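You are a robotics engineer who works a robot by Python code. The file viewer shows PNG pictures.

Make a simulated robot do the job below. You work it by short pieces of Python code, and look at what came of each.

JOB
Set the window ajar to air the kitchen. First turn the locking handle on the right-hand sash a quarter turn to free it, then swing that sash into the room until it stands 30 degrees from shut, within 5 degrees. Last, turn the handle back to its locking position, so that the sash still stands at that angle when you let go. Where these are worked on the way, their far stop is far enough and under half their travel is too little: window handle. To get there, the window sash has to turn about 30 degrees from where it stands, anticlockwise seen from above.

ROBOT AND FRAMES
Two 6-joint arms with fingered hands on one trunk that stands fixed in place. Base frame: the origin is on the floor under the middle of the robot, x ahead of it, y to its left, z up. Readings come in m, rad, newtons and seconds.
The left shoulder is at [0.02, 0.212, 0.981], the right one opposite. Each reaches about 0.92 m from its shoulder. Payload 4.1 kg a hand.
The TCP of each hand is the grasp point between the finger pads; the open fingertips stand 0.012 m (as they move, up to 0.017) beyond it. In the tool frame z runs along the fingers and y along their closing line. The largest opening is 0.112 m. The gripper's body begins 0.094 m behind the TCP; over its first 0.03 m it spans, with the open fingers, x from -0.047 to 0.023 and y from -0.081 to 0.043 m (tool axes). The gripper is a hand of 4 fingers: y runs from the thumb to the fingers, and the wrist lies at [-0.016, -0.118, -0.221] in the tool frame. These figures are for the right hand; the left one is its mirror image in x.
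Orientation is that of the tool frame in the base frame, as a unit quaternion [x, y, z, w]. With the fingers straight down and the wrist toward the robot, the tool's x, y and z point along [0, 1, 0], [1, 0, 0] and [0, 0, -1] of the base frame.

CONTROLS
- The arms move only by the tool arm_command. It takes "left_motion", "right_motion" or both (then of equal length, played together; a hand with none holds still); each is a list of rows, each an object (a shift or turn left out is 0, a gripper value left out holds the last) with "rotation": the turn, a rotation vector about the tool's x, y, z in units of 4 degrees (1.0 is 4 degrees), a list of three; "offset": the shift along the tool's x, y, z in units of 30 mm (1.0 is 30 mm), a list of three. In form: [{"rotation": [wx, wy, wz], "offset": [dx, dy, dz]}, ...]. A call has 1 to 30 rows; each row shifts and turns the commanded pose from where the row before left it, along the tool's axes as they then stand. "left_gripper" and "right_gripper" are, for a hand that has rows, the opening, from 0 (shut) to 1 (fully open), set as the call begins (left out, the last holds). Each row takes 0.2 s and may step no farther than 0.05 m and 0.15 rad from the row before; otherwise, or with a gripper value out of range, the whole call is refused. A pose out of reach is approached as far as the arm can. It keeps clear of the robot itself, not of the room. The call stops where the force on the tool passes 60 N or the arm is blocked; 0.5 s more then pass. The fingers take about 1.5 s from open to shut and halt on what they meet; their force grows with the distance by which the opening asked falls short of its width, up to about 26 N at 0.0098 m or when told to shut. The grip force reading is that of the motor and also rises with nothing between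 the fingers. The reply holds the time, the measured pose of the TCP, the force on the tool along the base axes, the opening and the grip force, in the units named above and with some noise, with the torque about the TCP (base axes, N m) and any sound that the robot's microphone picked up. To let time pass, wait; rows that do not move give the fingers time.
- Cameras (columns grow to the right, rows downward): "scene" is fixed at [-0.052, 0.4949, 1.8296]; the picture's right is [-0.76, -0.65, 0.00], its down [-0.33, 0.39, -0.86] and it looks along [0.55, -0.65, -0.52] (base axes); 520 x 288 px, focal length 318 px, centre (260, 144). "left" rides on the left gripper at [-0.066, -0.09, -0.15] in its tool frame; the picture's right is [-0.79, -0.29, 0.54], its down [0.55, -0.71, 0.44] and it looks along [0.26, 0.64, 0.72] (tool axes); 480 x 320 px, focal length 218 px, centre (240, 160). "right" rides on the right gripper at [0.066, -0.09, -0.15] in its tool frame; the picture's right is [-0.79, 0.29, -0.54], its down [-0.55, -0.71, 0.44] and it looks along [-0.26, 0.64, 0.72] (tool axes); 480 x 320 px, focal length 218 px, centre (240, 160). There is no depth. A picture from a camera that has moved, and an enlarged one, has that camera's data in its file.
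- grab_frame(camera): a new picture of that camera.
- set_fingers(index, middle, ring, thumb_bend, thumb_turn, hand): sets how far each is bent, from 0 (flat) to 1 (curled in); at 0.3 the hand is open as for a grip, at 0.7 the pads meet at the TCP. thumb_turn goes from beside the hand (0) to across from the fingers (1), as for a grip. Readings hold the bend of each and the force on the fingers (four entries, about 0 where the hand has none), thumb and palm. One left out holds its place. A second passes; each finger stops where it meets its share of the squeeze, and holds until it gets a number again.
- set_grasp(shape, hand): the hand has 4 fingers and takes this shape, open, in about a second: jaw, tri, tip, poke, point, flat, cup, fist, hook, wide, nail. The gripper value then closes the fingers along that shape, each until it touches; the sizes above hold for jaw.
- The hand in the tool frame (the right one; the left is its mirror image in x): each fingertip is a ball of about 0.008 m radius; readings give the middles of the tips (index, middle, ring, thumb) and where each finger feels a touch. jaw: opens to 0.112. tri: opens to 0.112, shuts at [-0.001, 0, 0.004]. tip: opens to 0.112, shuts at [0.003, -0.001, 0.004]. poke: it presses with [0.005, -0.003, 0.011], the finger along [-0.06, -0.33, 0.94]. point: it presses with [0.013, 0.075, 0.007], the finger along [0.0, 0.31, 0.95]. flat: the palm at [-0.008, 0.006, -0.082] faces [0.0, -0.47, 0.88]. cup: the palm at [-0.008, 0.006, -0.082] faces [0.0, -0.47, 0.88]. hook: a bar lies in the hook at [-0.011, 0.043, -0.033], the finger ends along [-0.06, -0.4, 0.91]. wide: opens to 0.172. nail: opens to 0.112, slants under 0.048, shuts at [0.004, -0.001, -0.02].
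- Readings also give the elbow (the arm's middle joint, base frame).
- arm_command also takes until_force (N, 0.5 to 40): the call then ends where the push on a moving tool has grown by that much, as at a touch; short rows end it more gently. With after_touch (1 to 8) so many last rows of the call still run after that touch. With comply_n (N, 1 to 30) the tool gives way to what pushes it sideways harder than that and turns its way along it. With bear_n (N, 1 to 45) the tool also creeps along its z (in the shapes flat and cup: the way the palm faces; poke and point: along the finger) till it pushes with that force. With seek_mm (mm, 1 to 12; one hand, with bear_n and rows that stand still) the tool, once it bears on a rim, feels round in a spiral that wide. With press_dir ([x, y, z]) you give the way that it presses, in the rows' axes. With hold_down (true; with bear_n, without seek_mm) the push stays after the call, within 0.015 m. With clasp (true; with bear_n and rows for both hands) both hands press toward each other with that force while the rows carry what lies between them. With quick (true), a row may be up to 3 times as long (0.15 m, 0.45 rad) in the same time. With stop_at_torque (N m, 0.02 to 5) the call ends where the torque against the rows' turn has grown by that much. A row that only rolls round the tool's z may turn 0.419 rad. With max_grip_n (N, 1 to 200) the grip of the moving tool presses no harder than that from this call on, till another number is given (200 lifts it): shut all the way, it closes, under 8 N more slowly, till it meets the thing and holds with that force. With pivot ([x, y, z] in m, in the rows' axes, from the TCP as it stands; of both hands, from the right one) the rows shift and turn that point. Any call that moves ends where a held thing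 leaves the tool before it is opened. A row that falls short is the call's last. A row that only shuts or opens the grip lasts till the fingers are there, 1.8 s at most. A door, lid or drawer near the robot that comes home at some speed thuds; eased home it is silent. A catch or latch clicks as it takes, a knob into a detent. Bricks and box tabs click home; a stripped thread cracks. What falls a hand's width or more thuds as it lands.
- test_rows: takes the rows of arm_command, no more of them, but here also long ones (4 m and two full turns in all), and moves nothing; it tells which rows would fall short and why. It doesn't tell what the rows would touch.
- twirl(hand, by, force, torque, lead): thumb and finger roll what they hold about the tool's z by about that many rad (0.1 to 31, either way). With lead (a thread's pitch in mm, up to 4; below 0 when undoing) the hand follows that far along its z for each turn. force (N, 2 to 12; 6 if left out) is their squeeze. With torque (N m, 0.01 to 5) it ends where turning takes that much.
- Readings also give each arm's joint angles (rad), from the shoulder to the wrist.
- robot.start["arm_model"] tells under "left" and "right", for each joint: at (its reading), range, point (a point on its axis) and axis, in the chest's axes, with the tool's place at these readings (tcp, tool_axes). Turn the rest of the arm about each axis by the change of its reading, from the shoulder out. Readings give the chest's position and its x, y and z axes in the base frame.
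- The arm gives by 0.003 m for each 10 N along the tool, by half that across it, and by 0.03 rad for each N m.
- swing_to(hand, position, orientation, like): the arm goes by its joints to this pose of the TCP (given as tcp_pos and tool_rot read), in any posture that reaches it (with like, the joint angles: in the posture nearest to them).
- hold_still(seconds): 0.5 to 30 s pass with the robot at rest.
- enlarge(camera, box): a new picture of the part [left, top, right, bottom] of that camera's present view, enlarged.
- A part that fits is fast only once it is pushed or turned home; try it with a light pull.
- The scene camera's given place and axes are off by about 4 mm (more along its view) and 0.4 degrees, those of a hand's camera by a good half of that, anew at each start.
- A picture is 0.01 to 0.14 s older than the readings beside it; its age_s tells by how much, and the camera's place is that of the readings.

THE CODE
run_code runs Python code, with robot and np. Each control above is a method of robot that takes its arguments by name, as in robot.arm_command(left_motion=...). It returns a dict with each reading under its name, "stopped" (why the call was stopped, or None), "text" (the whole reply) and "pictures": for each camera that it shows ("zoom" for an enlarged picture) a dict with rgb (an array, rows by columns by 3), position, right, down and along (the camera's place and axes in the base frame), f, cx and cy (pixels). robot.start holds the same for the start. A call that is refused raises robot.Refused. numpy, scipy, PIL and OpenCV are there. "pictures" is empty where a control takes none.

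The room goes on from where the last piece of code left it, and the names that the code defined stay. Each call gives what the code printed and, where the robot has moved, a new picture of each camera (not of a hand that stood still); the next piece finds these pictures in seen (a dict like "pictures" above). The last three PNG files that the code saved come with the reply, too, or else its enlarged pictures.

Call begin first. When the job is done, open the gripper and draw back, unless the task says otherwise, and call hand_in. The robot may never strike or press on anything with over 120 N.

Request:
begin()

```text
The code runs in /workdir/runs/start0.
t: 0.0
left_tcp_pos: [0.3955, 0.2111, 1.1834]
left_tool_rot: [0.707, 0.707, 0.0, 0.0]
left_force: [0.8, 0.1, 0.4]
left_ft_torque: [0.0, 0.0, 0.02]
left_grip_width: 0.1115
left_gripper_force: 0.1
left_shape: jaw
left_bend: [0.3, 0.3, 0.3, 0.3, 0.97]
left_finger forces: [0.0, 0.1, 0.0, 0.0, 0.0, 0.0]
left_fingertips: [[-0.0124, 0.0632, 0.0044], [0.0106, 0.0638, 0.003], [0.0343, 0.0639, -0.0004], [0.0002, -0.0638, 0.0017]]
left_joint angles: [-0.635, -0.113, 0.0, 1.85, -0.698, 1.115, 0.742]
left_elbow: [0.0129, 0.3428, 1.3301]
right_tcp_pos: [0.3936, -0.2122, 1.1839]
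right_tool_rot: [0.707, 0.707, 0.001, 0.0]
right_force: [-0.9, -0.6, -0.1]
right_ft_torque: [0.01, 0.01, 0.01]
right_grip_width: 0.1116
right_gripper_force: 0.0
right_shape: jaw
right_bend: [0.3, 0.3, 0.3, 0.3, 0.97]
right_finger forces: [0.0, 0.0, 0.1, 0.0, 0.1, 0.0]
right_fingertips: [[0.0117, 0.0628, 0.0045], [-0.0109, 0.0637, 0.0031], [-0.0338, 0.0642, 0.0001], [-0.0003, -0.0637, 0.0019]]
right_joint angles: [-0.635, -0.113, 0.0, 1.85, -0.698, 1.115, 0.742]
right_elbow: [0.0143, -0.3448, 1.3279]
chest position: [-0.0005, 0.0006, 0.9799]
chest axes: [[1.0, 0.0, 0.0], [0.0, 1.0, 0.0], [0.0, 0.0, 1.0]]
at 0 s; pictures: scene, right, left
```

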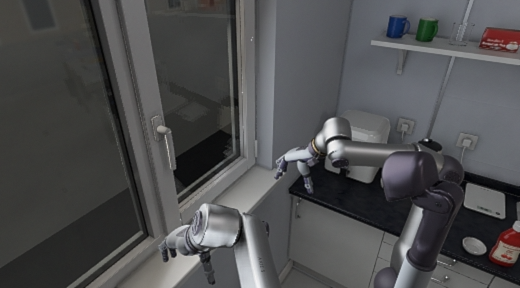

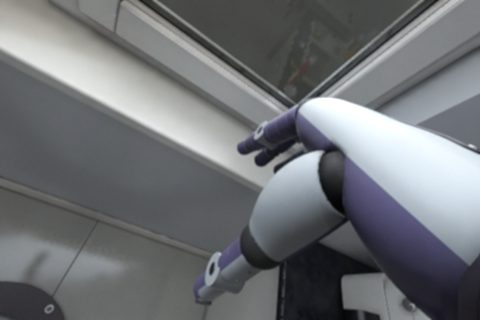

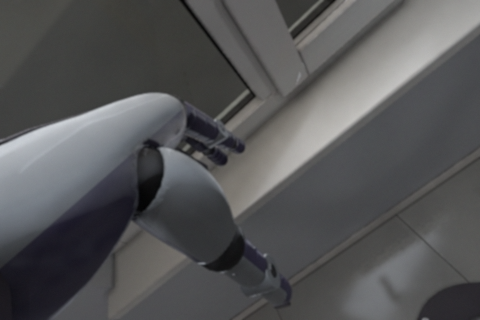

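```python
import numpy as np, json
from PIL import Image
print(robot.start.keys())
print(json.dumps(robot.start['arm_model'], default=lambda o: np.array(o).tolist()))
for k,p in robot.start['pictures'].items():
    print(k,{kk:(vv if kk!='rgb' else vv.shape) for kk,vv in p.items()})
r=robot.enlarge(camera='scene', box=[120,90,220,190])
z1=r['pictures']['zoom']
print({kk:(vv if kk!='rgb' else vv.shape) for kk,vv in z1.items()})
r=robot.enlarge(camera='scene', box=[100,0,360,288])
z2=r['pictures']['zoom']
r=robot.enlarge(camera='scene', box=[200,100,310,210])
z3=r['pictures']['zoom']
```

```text
dict_keys(['stopped', 'text', 't', 'left_tcp_pos', 'left_tool_rot', 'left_force', 'left_ft_torque', 'left_grip_width', 'left_gripper_force', 'left_shape', 'left_bend', 'left_finger forces', 'left_fingertips', 'left_joint angles', 'left_elbow', 'right_tcp_pos', 'right_tool_rot', 'right_force', 'right_ft_torque', 'right_grip_width', 'right_gripper_force', 'right_shape', 'right_bend', 'right_finger forces', 'right_fingertips', 'right_joint angles', 'right_elbow', 'chest position', 'chest axes', 'pictures', 'arm_model'])
{"left": {"at": [-0.63565, -0.11397, 0.0, 1.84935, -0.69883, 1.11492, 0.74124], "range": [[-2.25147, 2.25147], [-1.46608, 2.05949], [0.0, 0.0], [0.03491, 2.56563], [-2.86234, 2.86234], [-2.00713, 2.00713], [-3.00197, 3.00197]], "point": [[0.02, 0.1566, -0.1514], [0.02, 0.2119, 0.0], [0.0098, 0.257, 0.1016], [0.015, 0.3436, 0.35], [0.0911, 0.2981, 0.3891], [0.2764, 0.2285, 0.4235], [0.3186, 0.2285, 0.3675]], "axis": [[0.0, 0.3429, 0.9394], [0.5937, 0.7559, -0.2759], [0.0, 0.0, 0.0], [0.5937, 0.7559, -0.2759], [-0.7938, 0.6063, -0.0468], [0.5394, 0.7375, 0.4064], [-0.6018, 0.0, 0.7987]], "slides": [false, false, false, false, false, false, false], "tcp": [0.3946, 0.212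, 0.2021], "tool_axes": [[0.0001, 1.0, 0.0], [1.0, -0.0001, -0.0001], [-0.0001, 0.0, -1.0]]}, "right": {"at": [-0.63565, -0.11414, 0.0, 1.84935, -0.69883, 1.11492, 0.74107], "range": [[-2.25147, 2.25147], [-1.46608, 2.05949], [0.0, 0.0], [0.03491, 2.56563], [-2.86234, 2.86234], [-2.00713, 2.00713], [-3.00197, 3.00197]], "point": [[0.02, -0.1566, -0.1514], [0.02, -0.2119, 0.0], [0.0098, -0.2571, 0.1016], [0.0149, -0.3436, 0.35], [0.0911, -0.2981, 0.3891], [0.2764, -0.2285, 0.4235], [0.3185, -0.2285, 0.3676]], "axis": [[0.0, 0.3429, -0.9394], [-0.5938, 0.7559, 0.2759], [0.0, 0.0, 0.0], [-0.5938, 0.7559, 0.2759], [0.7938, 0.6064, 0.047], [-0.5394, 0.7376, -0.4063], [0.6018, 0.0001, -0.7987]], "slides": [false, false, false, false, false, false, false], "tcp": [0.3946, -0.212, 0.2021], "tool_axes": [[-0.0003, 1.0, -0.0001], [1.0, 0.0003, 0.0], [0.0, -0.0001, -1.0]]}}
scene {'position': array([-0.052 ,  0.4949,  1.8296]), 'right': array([-0.7627, -0.6468,  0.    ]), 'down': array([-0.3348,  0.3947, -0.8556]), 'along': array([ 0.5534, -0.6526, -0.5176]), 'f': 317.8, 'cx': 260.0, 'cy': 144.0, 'age_s': 0.092, 'rgb': (288, 520, 3)}
right {'position': array([ 0.3055, -0.1461,  1.3328]), 'right': array([ 0.2869, -0.7914,  0.5398]), 'down': array([-0.7091, -0.5543, -0.4358]), 'along': array([ 0.6441, -0.2577, -0.7202]), 'f': 218.5, 'cx': 240.0, 'cy': 160.0, 'age_s': 0.025, 'rgb': (320, 480, 3)}
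left {'position': array([0.3051, 0.1454, 1.3336]), 'right': array([-0.2858, -0.7917, -0.5399]), 'down': array([-0.7112,  0.5529, -0.4342]), 'along': array([ 0.6423,  0.2598, -0.7211]), 'f': 218.5, 'cx': 240.0, 'cy': 160.0, 'age_s': 0.046, 'rgb': (320, 480, 3)}
{'position': array([-0.052 ,  0.4949,  1.8296]), 'right': array([-0.7627, -0.6468,  0.    ]), 'down': array([-0.3348,  0.3947, -0.8556]), 'along': array([ 0.5534, -0.6526, -0.5176]), 'f': 915.4, 'cx': 519.2, 'cy': 155.5, 'age_s': 0.092, 'rgb': (288, 520, 3)}
at 0 s; pictures: 002_zoom.png, 003_zoom.png, 004_zoom.png
```

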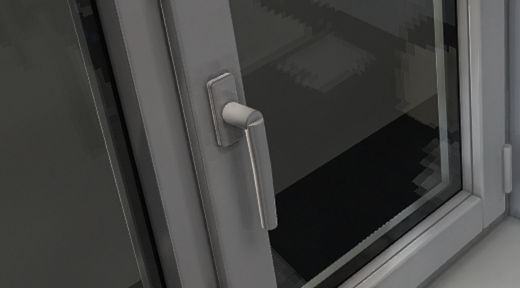

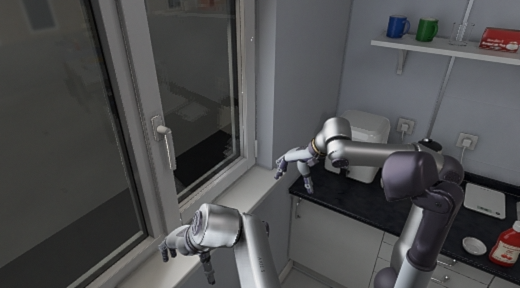

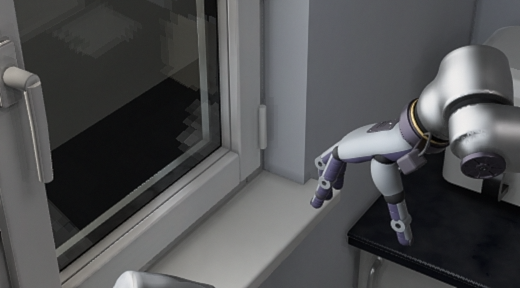

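```python
from scipy.spatial.transform import Rotation as Rot
import cv2
np.set_printoptions(precision=4, suppress=True, linewidth=150)
def ray(p,u,v):
    d=np.array(p['along'])+(u-p['cx'])/p['f']*np.array(p['right'])+(v-p['cy'])/p['f']*np.array(p['down'])
    return np.array(p['position']), d/np.linalg.norm(d)
def proj(p,X):
    d=np.array(X)-p['position']
    z=d@p['along']
    return np.array([p['cx']+p['f']*(d@p['right'])/z, p['cy']+p['f']*(d@p['down'])/z])
def tri(*rays):
    A=np.zeros((3,3));b=np.zeros(3)
    for o,d in rays:
        M=np.eye(3)-np.outer(d,d);A+=M;b+=M@o
    X=np.linalg.solve(A,b)
    return X,[float(np.linalg.norm((np.eye(3)-np.outer(d,d))@(X-o))) for o,d in rays]
def hit(r,axis,val):
    o,d=r;t=(val-o[axis])/d[axis];return o+t*d
def big(p,name,s=2,box=None):
    im=Image.fromarray(np.asarray(p['rgb']).astype(np.uint8))
    if box: im=im.crop(box)
    im=im.resize((int(im.width*s),int(im.height*s)),Image.BICUBIC);im.save(name)
S0=robot.start['pictures']
big(S0['left'],'a.png',2.5);big(S0['right'],'b.png',2.5);big(S0['scene'],'c.png',2.5)
```

```text
at 0 s; pictures: a.png, b.png, c.png
```

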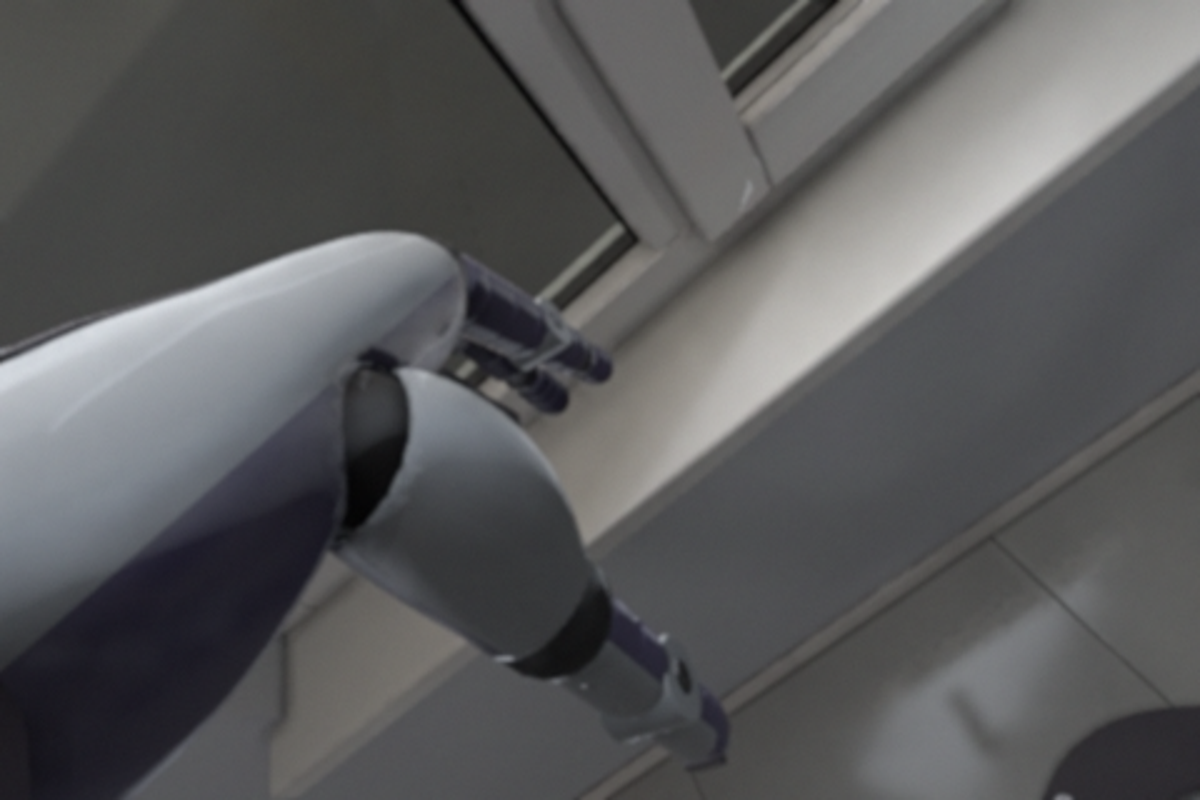

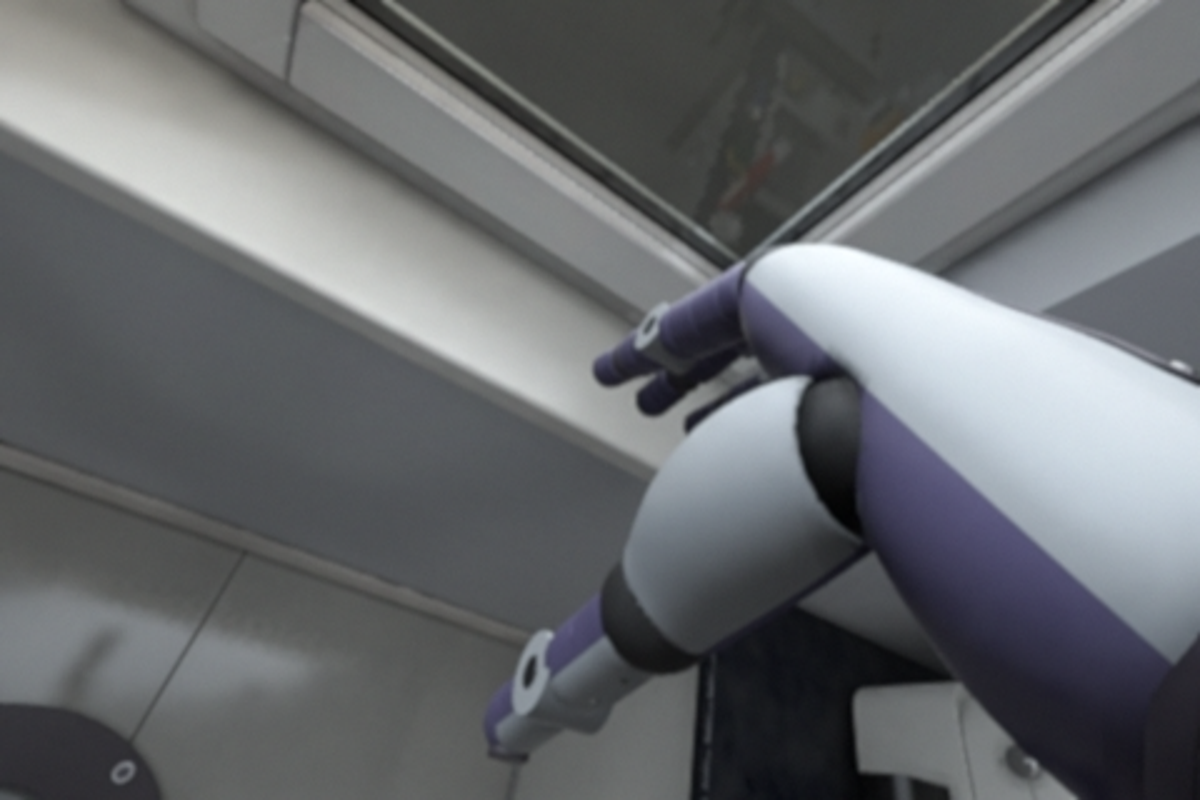

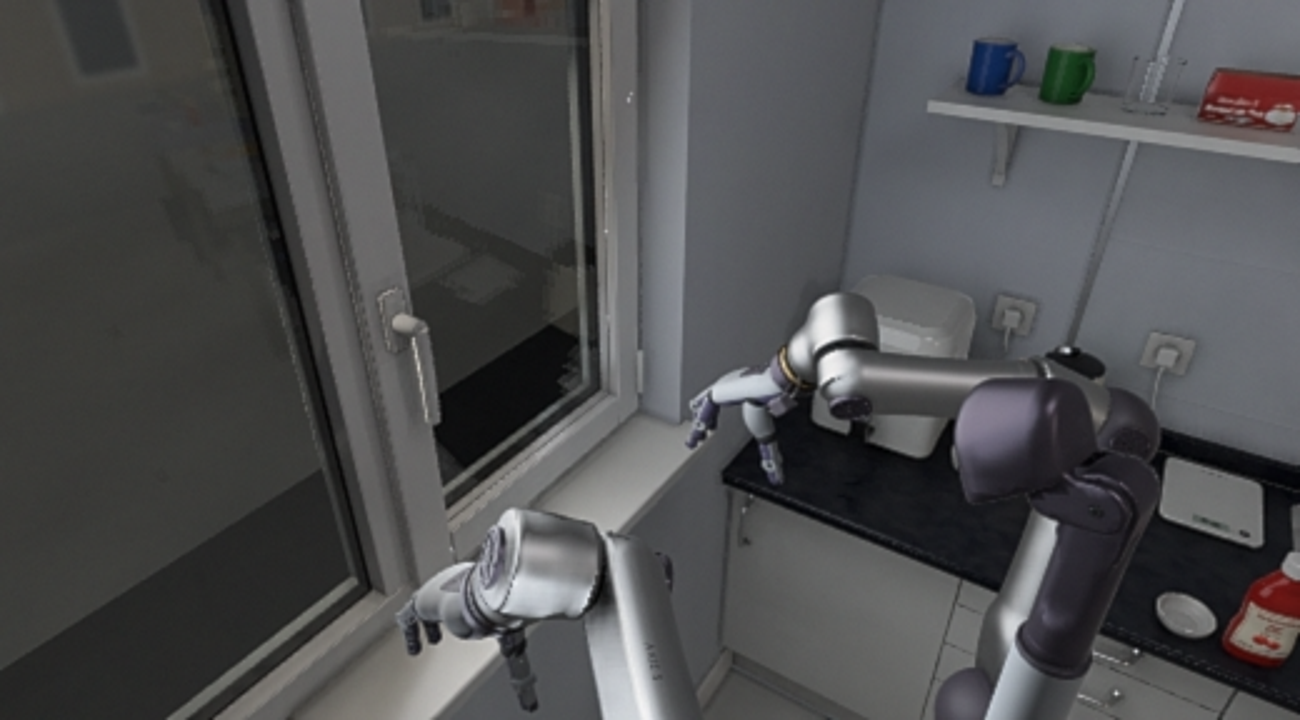

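```python
L,R_,SC=S0['left'],S0['right'],S0['scene']
print('stile joint bottom',tri(ray(L,772/2.5,187/2.5),ray(R_,287/2.5,82/2.5)))
print('stile corner',tri(ray(L,711/2.5,241/2.5),ray(R_,197/2.5,25/2.5)))
print('tile',tri(ray(L,994/2.5,538/2.5),ray(R_,246/2.5,552/2.5)))
print('fixed glass corner',tri(ray(L,640/2.5,240/2.5),ray(SC,371/2.5,590/2.5)))
X,_=tri(ray(L,772/2.5,187/2.5),ray(R_,287/2.5,82/2.5))
print(proj(SC,X)*2.5)
for u,v in [(287,82),(400,153),(640,305)]:
    print(hit(ray(R_,u/2.5,v/2.5),2,X[2]))
for u,v in [(711,241),(772,187),(985,5)]:
    print(hit(ray(L,u/2.5,v/2.5),2,X[2]))
for u,v in [(0,125),(650,475)]:
    print('sill',hit(ray(R_,u/2.5,v/2.5),2,X[2]-0.03))
for u,v in [(590,548),(1200,52)]:
    print('sill',hit(ray(L,u/2.5,v/2.5),2,X[2]-0.03))
print('rose',hit(ray(z1,226,112),0,X[0]))
print('neck end',hit(ray(z1,256,120),0,X[0]-0.055))
print('handle end',hit(ray(z1,270,228),0,X[0]-0.055))
print('hinge',hit(ray(z3,263,128),0,X[0]))
```

```text
stile joint bottom (array([0.6574, 0.0583, 1.027 ]), [6.665877991059133e-05, 6.665877991067346e-05])
stile corner (array([0.6497, 0.1184, 1.0264]), [0.0002898230568904174, 0.00028982305689051604])
tile (array([ 0.5824, -0.0366,  0.0418]), [0.005655011169777976, 0.0056550111697777706])
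fixed glass corner (array([0.7148, 0.1653, 1.0202]), [0.0005622245330962582, 0.0005622245330961299])
[461.9591 561.269 ]
[0.6573 0.0583 1.027 ]
[ 0.6702 -0.0262  1.027 ]
[ 0.7041 -0.2569  1.027 ]
[0.6495 0.1184 1.027 ]
[0.6575 0.0583 1.027 ]
[ 0.6769 -0.1263  1.027 ]
sill [0.5161 0.1274 0.997 ]
sill [ 0.5689 -0.3328  0.997 ]
sill [0.4898 0.3176 0.997 ]
sill [ 0.5586 -0.1667  0.997 ]
rose [0.6574 0.0902 1.4137]
neck end [0.6024 0.0935 1.4261]
handle end [0.6024 0.0982 1.3081]
hinge [ 0.6574 -0.3178  1.1542]
at 0 s; pictures: none, as the robot has not moved
```

```python
from scipy.optimize import least_squares
AM=robot.start['arm_model']; CH=np.array([0,0,0.981])
def fk(h,q,pts=False):
    m=AM[h]; Rm=np.eye(3); t=np.zeros(3); P=[]
    for i in range(7):
        a=np.array(m['axis'][i]); p=np.array(m['point'][i])
        P.append(Rm@p+t+CH)
        if np.linalg.norm(a)<0.5: continue
        Ri=Rot.from_rotvec(a/np.linalg.norm(a)*(q[i]-m['at'][i])).as_matrix()
        t=t+Rm@(p-Ri@p); Rm=Rm@Ri
    pos=Rm@np.array(m['tcp'])+t+CH
    Rt=Rm@np.array(m['tool_axes']).T
    return (pos,Rt,np.array(P)) if pts else (pos,Rt)
IDX=[0,1,3,4,5,6]
def ik(h,pos,Rt,q0):
    rg=np.array(AM[h]['range'])[IDX]
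    def f(x):
        q=np.zeros(7);q[IDX]=x
        p,Rr=fk(h,q)
        return np.r_[p-pos,0.3*Rot.from_matrix(Rr@Rt.T).as_rotvec()]
    x0=np.clip(np.array(q0)[IDX],rg[:,0]+1e-3,rg[:,1]-1e-3)
    s=least_squares(f,x0,bounds=(rg[:,0],rg[:,1]),max_nfev=60)
    q=np.zeros(7);q[IDX]=s.x
    return q,np.linalg.norm(s.fun)
def allik(h,pos,Rt,n=25):
    rg=np.array(AM[h]['range']);out=[];rng=np.random.default_rng(0)
    for k in range(n):
        q0=rng.uniform(rg[:,0],rg[:,1]) if k else AM[h]['at']
        q,e=ik(h,pos,Rt,q0)
        if e<1e-3 and not any(np.abs(q-o).max()<0.05 for o in out): out.append(q)
    return out
def Rz(a): return Rot.from_rotvec([0,0,a]).as_matrix()
def Rax(ax,a): return Rot.from_rotvec(np.array(ax)/np.linalg.norm(ax)*a).as_matrix()
yaw=np.radians(7.6)
nW=np.array([np.cos(yaw),np.sin(yaw),0]); lW=np.array([-np.sin(yaw),np.cos(yaw),0]); up=np.array([0,0,1.])
P0=np.array([0.6574,0.0583,1.027])
def hitp(r,P,n):
    o,d=r;return o+d*((P-o)@n)/(d@n)
rose=hitp(ray(z1,226,112),P0,nW);print('rose',rose)
print('neck end',hitp(ray(z1,256,120),P0-0.055*nW,nW))
print('handle end',hitp(ray(z1,270,228),P0-0.055*nW,nW))
hinge=hitp(ray(z3,263,128),P0,nW);print('hinge',hinge)
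def pose_of(th,phi,ysign,r=0.06,so=0.05):
    # th: sash angle, phi: handle angle (acw seen from the room)
    Rg=np.column_stack([np.cross(ysign*lW,nW),ysign*lW,nW])
    c=rose-so*nW
    Rh=Rax(-nW,phi)
    p=c+Rh@(-r*up);Rg=Rh@Rg
    Rs=Rz(th)
    return hinge+Rs@(p-hinge),Rs@Rg
path=[(0,0),(0,30),(0,60),(0,90),(15,90),(30,90),(30,60),(30,30),(30,0)]
for h in ['right','left']:
  for ys in [-1,1]:
    p,Rg=pose_of(0,0,ys)
    for q in allik(h,p,Rg,14):
        print(h,ys)
        for th,ph in path:
            q,e=ik(h,*pose_of(np.radians(th),np.radians(ph),ys),q)
            print('  ',th,ph,q.round(2),round(e,3),fk(h,q,True)[2][3].round(2))
```

```text
rose [0.6528 0.0928 1.4164]
neck end [0.5968 0.097  1.4296]
handle end [0.5961 0.102  1.3131]
hinge [ 0.7166 -0.3856  1.0978]
right -1
   0 0 [-0.97  0.91  0.    0.56  1.41 -1.44 -0.39] 0.0 [ 0.2  -0.04  1.26]
   0 30 [-0.92  0.74  0.    1.04  1.07 -1.37 -0.45] 0.0 [ 0.19 -0.09  1.29]
   0 60 [-0.85  0.6   0.    1.32  0.73 -1.24 -0.64] 0.0 [ 0.18 -0.14  1.31]
   0 90 [-0.78  0.47  0.    1.44  0.42 -0.98 -0.88] 0.0 [ 0.16 -0.19  1.33]
   15 90 [-0.78  0.13  0.    1.89  0.21 -0.94 -0.57] 0.0 [ 0.08 -0.28  1.34]
   30 90 [-0.62 -0.19  0.    2.18 -0.23 -0.85 -0.07] 0.0 [-0.01 -0.36  1.32]
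   30 60 [-0.86 -0.18  0.    2.18  0.45 -0.93 -0.19] 0.0 [-0.   -0.36  1.32]
   30 30 [-1.06 -0.14  0.    2.07  1.02 -1.06 -0.19] 0.0 [ 0.01 -0.35  1.33]
   30 0 [-1.16 -0.08  0.    1.86  1.48 -1.16 -0.12] 0.0 [ 0.02 -0.33  1.33]
left 1
   0 0 [-0.76  0.61  0.    1.44 -1.82  1.62 -2.92] 0.0 [0.2  0.15 1.31]
   0 30 [-0.84  0.74  0.    1.   -1.5   1.59 -2.8 ] 0.0 [0.2  0.1  1.29]
   0 60 [-0.89  0.9   0.    0.42 -1.22  1.59 -2.78] 0.013 [0.22 0.05 1.26]
   0 90 [-0.89  0.8   0.    0.4  -0.96  1.46 -2.46] 0.029 [0.2  0.08 1.28]
   15 90 [-1.09  0.86  0.    0.42 -1.16  1.75 -2.17] 0.027 [0.16 0.03 1.28]
   30 90 [-1.26  0.96  0.    0.42 -1.27  1.99 -1.91] 0.06 [ 0.12 -0.02  1.26]
   30 60 [-1.2   0.86  0.    0.83 -1.27  2.01 -2.09] 0.084 [0.13 0.02 1.28]
   30 30 [-1.16  0.74  0.    1.24 -1.33  2.01 -2.34] 0.121 [0.13 0.06 1.3 ]
   30 0 [-1.11  0.63  0.    1.51 -1.53  2.01 -2.81] 0.152 [0.13 0.1  1.32]
left 1
   0 0 [-0.81  0.66  0.    0.93  1.33 -1.56 -0.24] 0.0 [0.2  0.13 1.3 ]
   0 30 [-0.83  0.83  0.    0.37  1.63 -1.61 -0.2 ] 0.0 [0.22 0.08 1.27]
   0 60 [-0.81  0.89  0.    0.03  1.93 -1.64 -0.03] 0.024 [0.24 0.07 1.25]
   0 90 [-0.75  0.8   0.    0.06  2.28 -1.55  0.32] 0.039 [0.23 0.11 1.27]
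   15 90 [-1.01  0.85  0.    0.03  1.94 -1.81  0.57] 0.038 [0.18 0.05 1.27]
   30 90 [-1.21  0.94  0.    0.03  1.7  -2.01  0.79] 0.072 [ 0.13 -0.01  1.26]
   30 60 [-1.17  1.04  0.    0.03  1.48 -2.01  0.32] 0.095 [ 0.15 -0.03  1.24]
   30 30 [-1.16  1.12  0.    0.03  1.16 -2.01 -0.26] 0.105 [ 0.16 -0.05  1.21]
   30 0 [-1.17  1.18  0.    0.03  0.84 -2.01 -0.86] 0.085 [ 0.16 -0.06  1.2 ]
at 0 s; pictures: none, as the robot has not moved
```

```python
ST={'r':robot.start}
def upd(r):
    ST['r']=r;return r
def cur(h):
    r=ST['r'];return np.array(r[h+'_tcp_pos']),Rot.from_quat(r[h+'_tool_rot']).as_matrix()
def rows_from(p,Rm,poses):
    rows=[]
    for p2,R2 in poses:
        rows.append({'offset':(Rm.T@(p2-p)/0.03).tolist(),'rotation':(Rot.from_matrix(Rm.T@R2).as_rotvec()/np.radians(4)).tolist()})
        p,Rm=p2,R2
    return rows
def line(p,Rm,p2,R2,ds=0.025,da=0.09):
    w=Rot.from_matrix(Rm.T@R2).as_rotvec()
    n=int(max(1,np.ceil(np.linalg.norm(p2-p)/ds),np.ceil(np.linalg.norm(w)/da)))
    return [(p+(p2-p)*k/n,Rm@Rot.from_rotvec(w*k/n).as_matrix()) for k in range(1,n+1)]
def show(r,h):
    print('t',r['t'],'stopped',r['stopped'])
    for k in ['tcp_pos','tool_rot','force','ft_torque','grip_width','gripper_force','finger forces','joint angles']:
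        print('  ',k,r.get(h+'_'+k))
def goto(h,p2,R2=None,ds=0.025,da=0.09,quiet=False,**kw):
    p,Rm=cur(h)
    if R2 is None:R2=Rm
    rows=rows_from(p,Rm,line(p,Rm,np.array(p2,float),R2,ds,da))
    for i in range(0,len(rows),30):
        r=upd(robot.arm_command(**{h+'_motion':rows[i:i+30]},**kw))
        if r['stopped']:break
    if not quiet: show(r,h)
    return r
def check(h,p2,R2=None,ds=0.025,da=0.09):
    p,Rm=cur(h)
    if R2 is None:R2=Rm
    q=np.array(ST['r'][h+'_joint angles'])
    for pp,RR in line(p,Rm,np.array(p2,float),R2,ds*2,da*2):
        q,e=ik(h,pp,RR,q);P=fk(h,q,True)[2]
        print(pp.round(3),q.round(2),round(e,3),'elbow',P[3].round(2),'wrist',P[5].round(2))
check('left',[0.30,0.42,1.18])
r=goto('left',[0.30,0.42,1.18])
print(r['text'])
```

```text
[0.376 0.253 1.183] [-0.56 -0.2   0.    1.87 -0.66  1.11  0.63] 0.0 elbow [-0.01  0.36  1.32] wrist [0.26 0.27 1.4 ]
[0.357 0.295 1.182] [-0.46 -0.27  0.    1.87 -0.61  1.11  0.5 ] 0.0 elbow [-0.04  0.37  1.32] wrist [0.24 0.31 1.4 ]
[0.338 0.336 1.181] [-0.33 -0.33  0.    1.85 -0.53  1.11  0.33] 0.0 elbow [-0.06  0.36  1.31] wrist [0.22 0.35 1.4 ]
[0.319 0.378 1.181] [-0.17 -0.36  0.    1.8  -0.43  1.1   0.13] 0.0 elbow [-0.08  0.35  1.31] wrist [0.2  0.39 1.4 ]
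[0.3  0.42 1.18] [ 0.04 -0.36  0.    1.73 -0.28  1.11 -0.12] 0.0 elbow [-0.08  0.33  1.32] wrist [0.18 0.44 1.4 ]
t 2.5 stopped None
   tcp_pos [0.2988, 0.4209, 1.1798]
   tool_rot [0.708, 0.706, 0.0, 0.001]
   force [-0.4, 0.0, -0.2]
   ft_torque [-0.03, 0.02, 0.01]
   grip_width 0.1115
   gripper_force 0.2
   finger forces [0.0, 0.1, 0.0, 0.0, 0.0, 0.1]
   joint angles [0.051, -0.367, 0.0, 1.721, -0.272, 1.115, -0.134]
t: 2.5
left_tcp_pos: [0.2988, 0.4209, 1.1798]
left_tool_rot: [0.708, 0.706, 0.0, 0.001]
left_force: [-0.4, 0.0, -0.2]
left_ft_torque: [-0.03, 0.02, 0.01]
left_grip_width: 0.1115
left_gripper_force: 0.2
left_shape: jaw
left_bend: [0.3, 0.3, 0.3, 0.3, 0.97]
left_finger forces: [0.0, 0.1, 0.0, 0.0, 0.0, 0.1]
left_fingertips: [[-0.0124, 0.0632, 0.0044], [0.0106, 0.0638, 0.003], [0.0343, 0.0639, -0.0004], [0.0002, -0.0638, 0.0017]]
left_joint angles: [0.051, -0.367, 0.0, 1.721, -0.272, 1.115, -0.134]
left_elbow: [-0.0769, 0.3315, 1.32]
right_tcp_pos: [0.3935, -0.2122, 1.184]
right_tool_rot: [0.707, 0.707, 0.001, 0.0]
right_force: [0.6, -0.1, -0.5]
right_ft_torque: [0.0, 0.0, 0.0]
right_grip_width: 0.1116
right_gripper_force: 0.0
right_shape: jaw
right_bend: [0.3, 0.3, 0.3, 0.3, 0.97]
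right_finger forces: [0.0, 0.1, 0.1, 0.1, 0.0, 0.0]
right_fingertips: [[0.0117, 0.0628, 0.0045], [-0.0109, 0.0637, 0.0031], [-0.0338, 0.0642, 0.0001], [-0.0003, -0.0637, 0.0019]]
right_joint angles: [-0.635, -0.113, 0.0, 1.85, -0.698, 1.115, 0.742]
right_elbow: [0.0143, -0.3448, 1.3279]
left joints allow a turn about the tool's z of: [1.396, -1.92]
chest position: [-0.0005, 0.0006, 0.9799]
chest axes: [[1.0, 0.0, 0.0], [0.0, 1.0, 0.0], [0.0, 0.0, 1.0]]
at 2 s; pictures: scene, left
```

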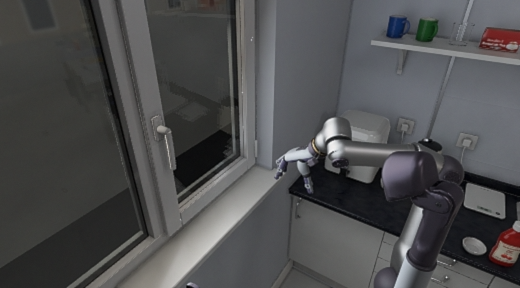

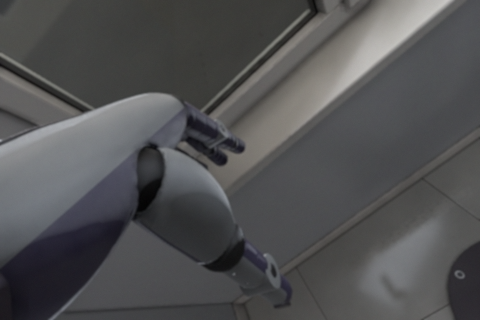

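```python
REF={}
REF['scene']=robot.grab_frame(camera='scene')['pictures']['scene']
REF['bottom']=robot.enlarge(camera='scene', box=[130,140,290,250])['pictures']['zoom']
REF['handle']=robot.enlarge(camera='scene', box=[110,105,230,175])['pictures']['zoom']
REF['hinge']=robot.enlarge(camera='scene', box=[205,130,300,185])['pictures']['zoom']
CAM={'left':dict(p=np.array([-0.066,-0.09,-0.15]),r=np.array([-0.79,-0.29,0.54]),d=np.array([0.55,-0.71,0.44]),a=np.array([0.26,0.64,0.72])),
     'right':dict(p=np.array([0.066,-0.09,-0.15]),r=np.array([-0.79,0.29,-0.54]),d=np.array([-0.55,-0.71,0.44]),a=np.array([-0.26,0.64,0.72]))}
def camat(h,p,Rm):
    c=CAM[h];return dict(position=p+Rm@c['p'],right=Rm@c['r'],down=Rm@c['d'],along=Rm@c['a'],f=218.5,cx=240,cy=160)
def view_pose(h,target,px,tcp,q0,w=0.05):
    rg=np.array(AM[h]['range'])[IDX]
    def f(x):
        q=np.zeros(7);q[IDX]=x;p,Rm=fk(h,q);c=camat(h,p,Rm)
        o,d=ray(c,*px);t=target-o;t/=np.linalg.norm(t)
        return np.r_[(d-t),(p-tcp)*3,w*(x-np.array(q0)[IDX])]
    s=least_squares(f,np.array(q0)[IDX],bounds=(rg[:,0]+0.1,rg[:,1]-0.1))
    q=np.zeros(7);q[IDX]=s.x;return q
ql=view_pose('left',np.array([0.6,0.095,1.36]),(360,120),np.array([0.40,0.44,1.30]),ST['r']['left_joint angles'])
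pl,Rl,PP=fk('left',ql,True);print(ql,pl,Rl,PP,camat('left',pl,Rl),sep='\n')
check('left',pl,Rl)
```

```text
[ 0.7694  0.1024  0.      0.912   1.1026  1.5912 -0.4549]
[0.3992 0.4362 1.3004]
[[ 0.2971  0.9096  0.2905]
 [ 0.6349  0.0391 -0.7716]
 [-0.7132  0.4137 -0.5658]]
[[0.02   0.1566 0.8296]
 [0.02   0.2119 0.981 ]
 [0.0282 0.2574 1.0826]
 [0.0733 0.3861 1.3076]
 [0.1143 0.4502 1.3676]
 [0.2322 0.6128 1.365 ]
 [0.2869 0.5713 1.3508]]
{'position': array([0.2541, 0.5065, 1.3952]), 'right': array([-0.3416, -0.9296,  0.1379]), 'down': array([-0.3546, -0.0181, -0.935 ]), 'along': array([ 0.8686, -0.3655, -0.3281]), 'f': 218.5, 'cx': 240, 'cy': 160}
[0.316 0.423 1.2  ] [ 0.22 -0.29  0.    1.54  0.02  1.17 -0.33] 0.0 elbow [-0.05  0.32  1.33] wrist [0.18 0.48 1.41]
[0.332 0.426 1.22 ] [ 0.39 -0.21  0.    1.36  0.29  1.27 -0.47] 0.0 elbow [-0.02  0.32  1.34] wrist [0.19 0.51 1.41]
[0.349 0.429 1.24 ] [ 0.53 -0.13  0.    1.21  0.53  1.39 -0.53] 0.0 elbow [0.01 0.33 1.33] wrist [0.19 0.54 1.4 ]
[0.366 0.431 1.26 ] [ 0.64 -0.04  0.    1.08  0.74  1.48 -0.53] 0.0 elbow [0.04 0.35 1.33] wrist [0.2  0.57 1.39]
[0.382 0.434 1.28 ] [ 0.72  0.03  0.    0.98  0.93  1.55 -0.5 ] 0.0 elbow [0.06 0.37 1.32] wrist [0.22 0.59 1.38]
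[0.399 0.436 1.3  ] [ 0.77  0.1   0.    0.91  1.1   1.59 -0.45] 0.0 elbow [0.07 0.39 1.31] wrist [0.23 0.61 1.37]
at 2 s; pictures: 008_zoom.png, 009_zoom.png, 010_zoom.png
```

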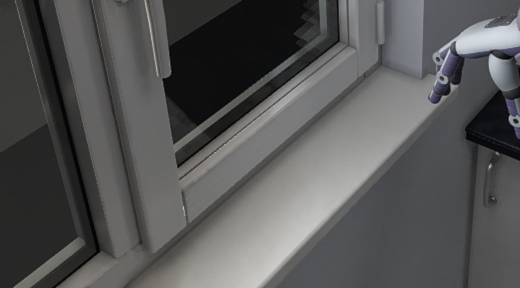

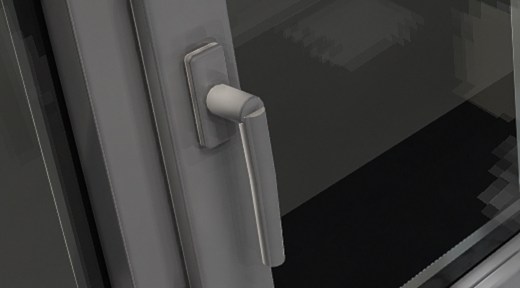

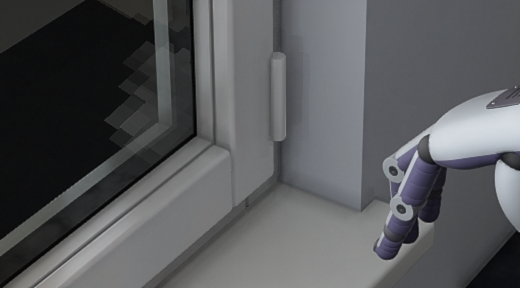

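```python
L1=seen['left'] if 'left' in seen else r['pictures']['left']
big(L1,'a.png',2.5)
print(hit(ray(L1,243,303),2,0.04), hit(ray(L1,100,312),2,0.04), hit(ray(L1,480,138),2,0.04))
```

```text
[0.4331 1.1274 0.04  ] [0.8454 2.5335 0.04  ] [ 0.6149 -0.3276  0.04  ]
at 2 s; pictures: a.png
```

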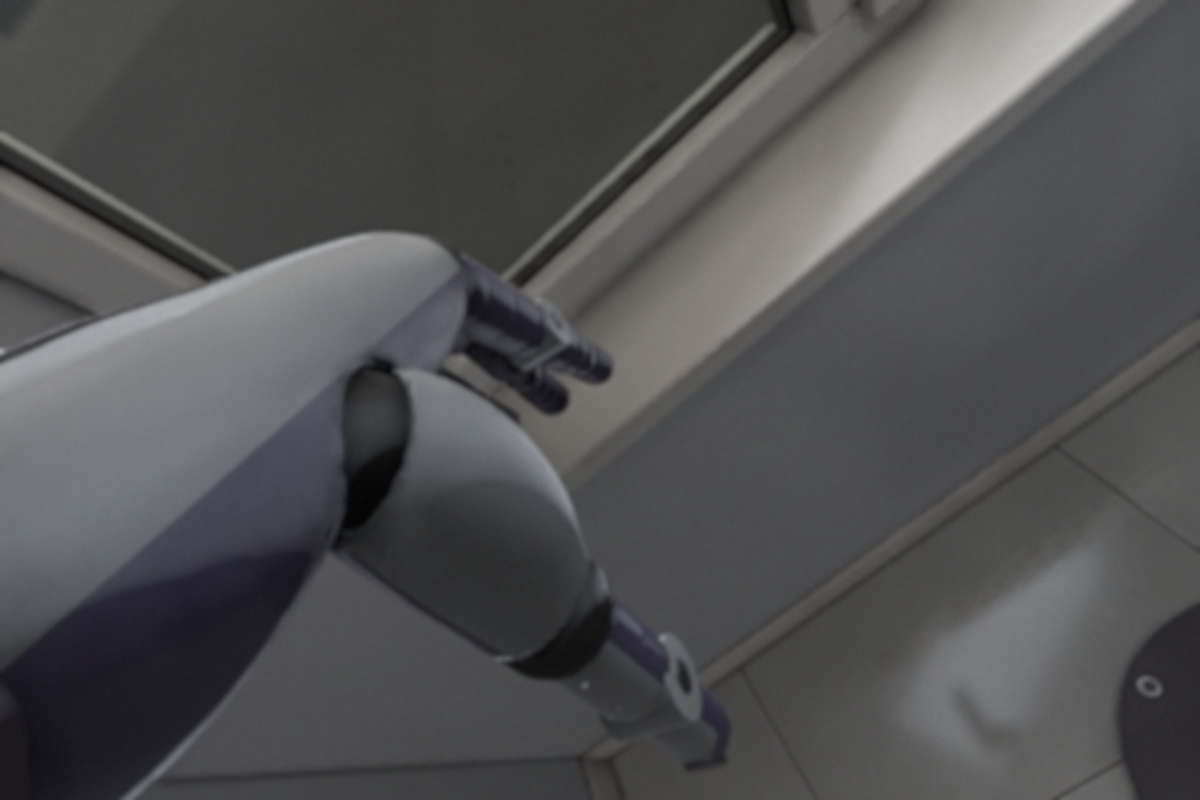

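```python
r=goto('left',pl,Rl,until_force=15) if False else goto('left',pl,Rl)
REF['L']=robot.grab_frame(camera='left')['pictures']['left']
u,v=proj(REF['L'],[0.61,0.095,1.37]);print(u,v)
REF['Lh']=robot.enlarge(camera='left', box=[u-75,v-50,u+75,v+50])['pictures']['zoom']
```

```text
t 5.2 stopped None
   tcp_pos [0.3987, 0.4375, 1.3]
   tool_rot [0.675, 0.573, -0.158, 0.437]
   force [-0.2, -0.8, -0.1]
   ft_torque [0.01, -0.02, -0.01]
   grip_width 0.1117
   gripper_force 0.1
   finger forces [0.0, 0.1, 0.1, 0.1, 0.1, 0.0]
   joint angles [0.77, 0.103, 0.0, 0.913, 1.101, 1.592, -0.452]
360.1324786885388 114.13286720539125
at 5 s; pictures: scene, left, 013_zoom.png
```

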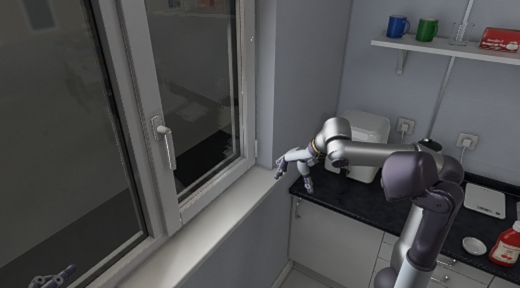

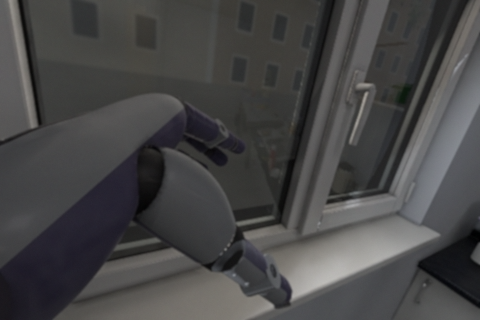

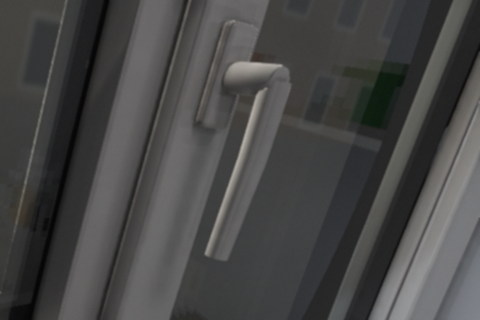

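```python
print('neck end',tri(ray(REF['Lh'],281,75),ray(REF['handle'],252,108)))
print('lever end',tri(ray(REF['Lh'],216,257),ray(REF['handle'],274,263)))
print('rose tl',tri(ray(REF['Lh'],231,21),ray(REF['handle'],189,55)))
pg,Rg=pose_of(0,0,-1)
pre=pg-0.14*nW
print(pre,Rg)
check('right',pre,Rg)
p,Rm=cur('right')
print(robot.test_rows(right_motion=rows_from(p,Rm,line(p,Rm,pre,Rg)))['text'])
```

```text
neck end (array([0.6035, 0.0931, 1.4263]), [0.0012252909507681929, 0.0012252909507683236])
lever end (array([0.6062, 0.0946, 1.3043]), [0.0015633949386382017, 0.0015633949386381159])
rose tl (array([0.6429, 0.1068, 1.4564]), [0.0014735182129182898, 0.0014735182129181942])
[0.4645 0.0677 1.3564] [[ 0.      0.1323  0.9912]
 [ 0.     -0.9912  0.1323]
 [ 1.      0.      0.    ]]
[ 0.399 -0.189  1.198] [-0.7  -0.14  0.    1.9  -0.78  1.05  0.97] 0.0 elbow [ 0.01 -0.35  1.33] wrist [ 0.26 -0.22  1.41]
[ 0.405 -0.166  1.213] [-0.75 -0.16  0.    1.96 -0.89  1.    1.24] 0.0 elbow [ 0.   -0.35  1.33] wrist [ 0.24 -0.2   1.4 ]
[ 0.411 -0.142  1.227] [-0.81 -0.16  0.    2.02 -1.03  0.96  1.52] 0.0 elbow [ 0.   -0.36  1.33] wrist [ 0.23 -0.18  1.4 ]
[ 0.417 -0.119  1.241] [-0.86 -0.15  0.    2.08 -1.19  0.96  1.83] 0.0 elbow [ 0.01 -0.35  1.33] wrist [ 0.22 -0.16  1.39]
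[ 0.423 -0.096  1.256] [-0.91 -0.12  0.    2.12 -1.34  0.99  2.13] 0.0 elbow [ 0.01 -0.35  1.33] wrist [ 0.21 -0.13  1.38]
[ 0.429 -0.072  1.27 ] [-0.95 -0.07  0.    2.14 -1.47  1.06  2.41] 0.0 elbow [ 0.02 -0.33  1.33] wrist [ 0.2  -0.1   1.37]
[ 0.435 -0.049  1.285] [-1.   -0.    0.    2.14 -1.57  1.15  2.66] 0.0 elbow [ 0.04 -0.31  1.34] wrist [ 0.2  -0.06  1.36]
[ 0.441 -0.026  1.299] [-1.04  0.08  0.    2.11 -1.63  1.27  2.88] 0.0 elbow [ 0.05 -0.28  1.35] wrist [ 0.2  -0.02  1.35]
[ 0.447 -0.002  1.313] [-1.08  0.19  0.    2.   -1.63  1.38  3.  ] 0.011 elbow [ 0.07 -0.25  1.35] wrist [0.2  0.02 1.36]
[0.453 0.021 1.328] [-1.12  0.31  0.    1.8  -1.59  1.49  3.  ] 0.038 elbow [ 0.08 -0.2   1.35] wrist [0.21 0.06 1.38]
[0.459 0.044 1.342] [-1.15  0.48  0.    1.53 -1.58  1.61  3.  ] 0.06 elbow [ 0.1  -0.14  1.34] wrist [0.23 0.12 1.4 ]
[0.464 0.068 1.356] [-1.16  0.73  0.    1.13 -1.61  1.75  3.  ] 0.071 elbow [ 0.13 -0.06  1.31] wrist [0.25 0.19 1.41]
right hand would fall short: row 17, 18, 19, 20, 21, 22, 23 (row 17: joint 6 at its end (1 is at the shoulder); short by 0.003 m and 0.035 rad; another posture of the arm reaches the last pose)
right fingertips at the last pose, as now bent (base frame): [[0.478, 0.006, 1.367], [0.478, 0.005, 1.344], [0.474, 0.005, 1.321], [0.459, 0.132, 1.355]]
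at 5 s; pictures: scene
```

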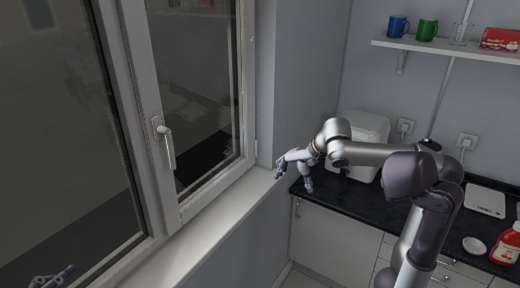

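```python
mid=np.array([0.42,-0.03,1.36])
qm,e=ik('right',mid,Rg,[-0.97,0.91,0,0.56,1.41,-1.44,-0.39]);print(qm,e)
q0=np.array(ST['r']['right_joint angles'])
tips=np.array([[0.012,0.08,0.012],[-0.05,0.08,0.012],[0,-0.073,0.012],[0.066,-0.09,-0.15]])
for s in np.linspace(0,1,11):
    q=q0+(qm-q0)*s;p,Rm,P=fk('right',q,True)
    T=p+tips@Rm.T
    print(round(s,1),p.round(3),'gap to sash',((P0-T)@nW).min().round(3),'zmin',T[:,2].min().round(2),'wrist',P[5].round(2))
```

```text
[-1.1804  0.3063  0.      1.5205  1.4302 -1.7057 -0.0695] 6.616650404881944e-15
0.0 [ 0.395 -0.212  1.182] gap to sash 0.215 zmin 1.17 wrist [ 0.28 -0.23  1.4 ]
0.1 [ 0.412 -0.108  1.205] gap to sash 0.18 zmin 1.18 wrist [ 0.28 -0.21  1.4 ]
0.2 [ 0.417 -0.017  1.25 ] gap to sash 0.156 zmin 1.22 wrist [ 0.29 -0.18  1.39]
0.3 [0.418 0.049 1.312] gap to sash 0.145 zmin 1.27 wrist [ 0.29 -0.16  1.38]
0.4 [0.42  0.087 1.377] gap to sash 0.139 zmin 1.33 wrist [ 0.29 -0.13  1.37]
0.5 [0.427 0.096 1.433] gap to sash 0.133 zmin 1.39 wrist [ 0.28 -0.1   1.37]
0.6 [0.439 0.084 1.469] gap to sash 0.128 zmin 1.43 wrist [ 0.27 -0.07  1.36]
0.7 [0.453 0.058 1.477] gap to sash 0.127 zmin 1.45 wrist [ 0.25 -0.03  1.35]
0.8 [0.459 0.026 1.458] gap to sash 0.14 zmin 1.43 wrist [ 0.23 -0.    1.35]
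0.9 [ 0.45  -0.004  1.415] gap to sash 0.174 zmin 1.38 wrist [0.21 0.03 1.35]
1.0 [ 0.42 -0.03  1.36] gap to sash 0.235 zmin 1.31 wrist [0.18 0.06 1.34]
at 5 s; pictures: none, as the robot has not moved
```

```python
mid=np.array([0.40,-0.05,1.35])
qm,e=ik('right',mid,Rg,qm);print(qm,e)
r=upd(robot.swing_to(hand='right',position=mid.tolist(),orientation=Rot.from_matrix(Rg).as_quat().tolist(),like=qm.tolist()))
show(r,'right')
```

```text
[-1.2045  0.2383  0.      1.6327  1.4429 -1.7346 -0.0283] 1.0656976569226666e-08
t 9.2 stopped None
   tcp_pos [0.401, -0.0499, 1.3491]
   tool_rot [0.704, 0.048, 0.707, -0.048]
   force [0.1, -0.3, 0.0]
   ft_torque [0.02, -0.02, 0.0]
   grip_width 0.1118
   gripper_force 0.1
   finger forces [0.0, 0.0, 0.1, 0.0, 0.0, 0.0]
   joint angles [-1.204, 0.237, 0.0, 1.637, 1.44, -1.733, -0.026]
at 9 s; pictures: scene, right
```

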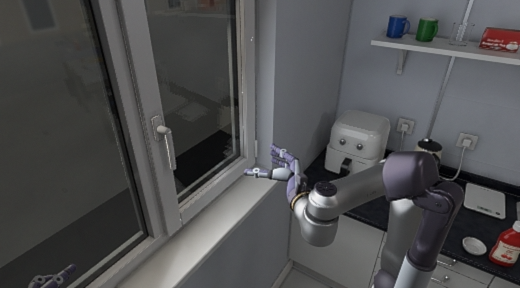

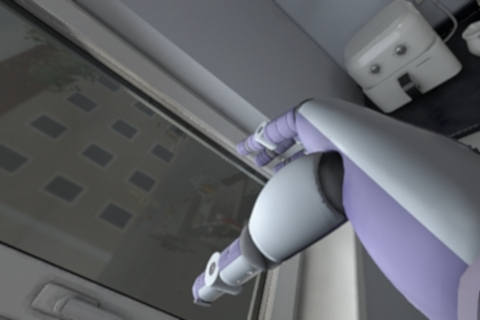

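```python
REF['R0']=seen['right']
REF['R0z']=robot.enlarge(camera='right', box=[10,240,130,320])['pictures']['zoom']
r=goto('right',pg-0.10*nW,Rg)
REF['R1']=r['pictures']['right']
u,v=proj(REF['R1'],[0.61,0.095,1.37]);print(u,v)
REF['R1z']=robot.enlarge(camera='right', box=[u-120,v-80,u+120,v+80])['pictures']['zoom']
```

```text
t 11.2 stopped None
   tcp_pos [0.5033, 0.0731, 1.3564]
   tool_rot [0.707, 0.045, 0.704, -0.045]
   force [0.2, -0.2, 0.2]
   ft_torque [0.01, -0.01, -0.03]
   grip_width 0.1118
   gripper_force 0.0
   finger forces [0.0, 0.1, 0.0, 0.0, 0.1, 0.0]
   joint angles [-1.107, 0.672, 0.0, 1.018, 1.408, -1.62, -0.199]
Traceback (most recent call last):
  File "code12", line 5, in <module>
    REF['R1']=r['pictures']['right']
              ~~~~~~~~~~~~~^^^^^^^^^
KeyError: 'right'
at 11 s; pictures: scene, right, 019_zoom.png
```

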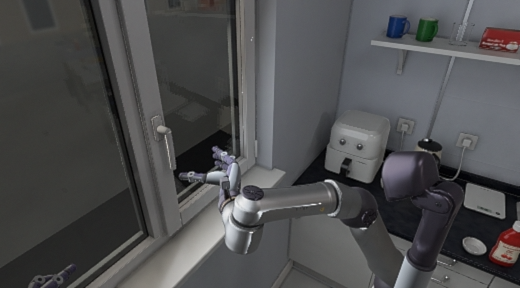

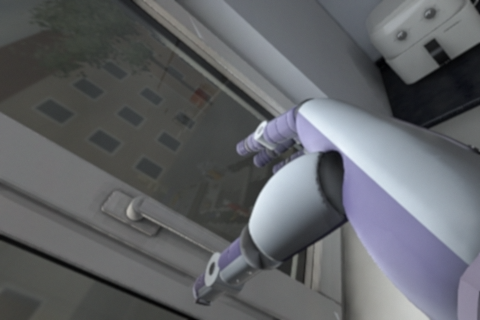

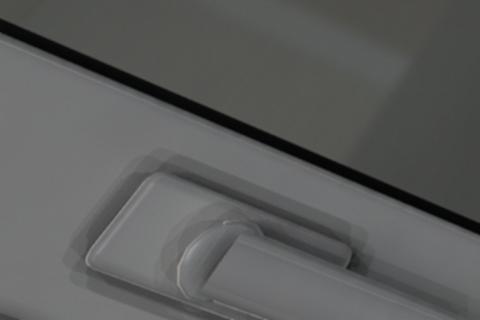

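```python
REF['R1']=seen['right']
REF['R1z']=robot.enlarge(camera='right', box=[85,165,235,265])['pictures']['zoom']
big(REF['R1z'],'a.png',2.5);big(REF['Lh'],'b.png',2.5);big(REF['handle'],'c.png',2.5)
```

```text
at 11 s; pictures: a.png, b.png, c.png
```

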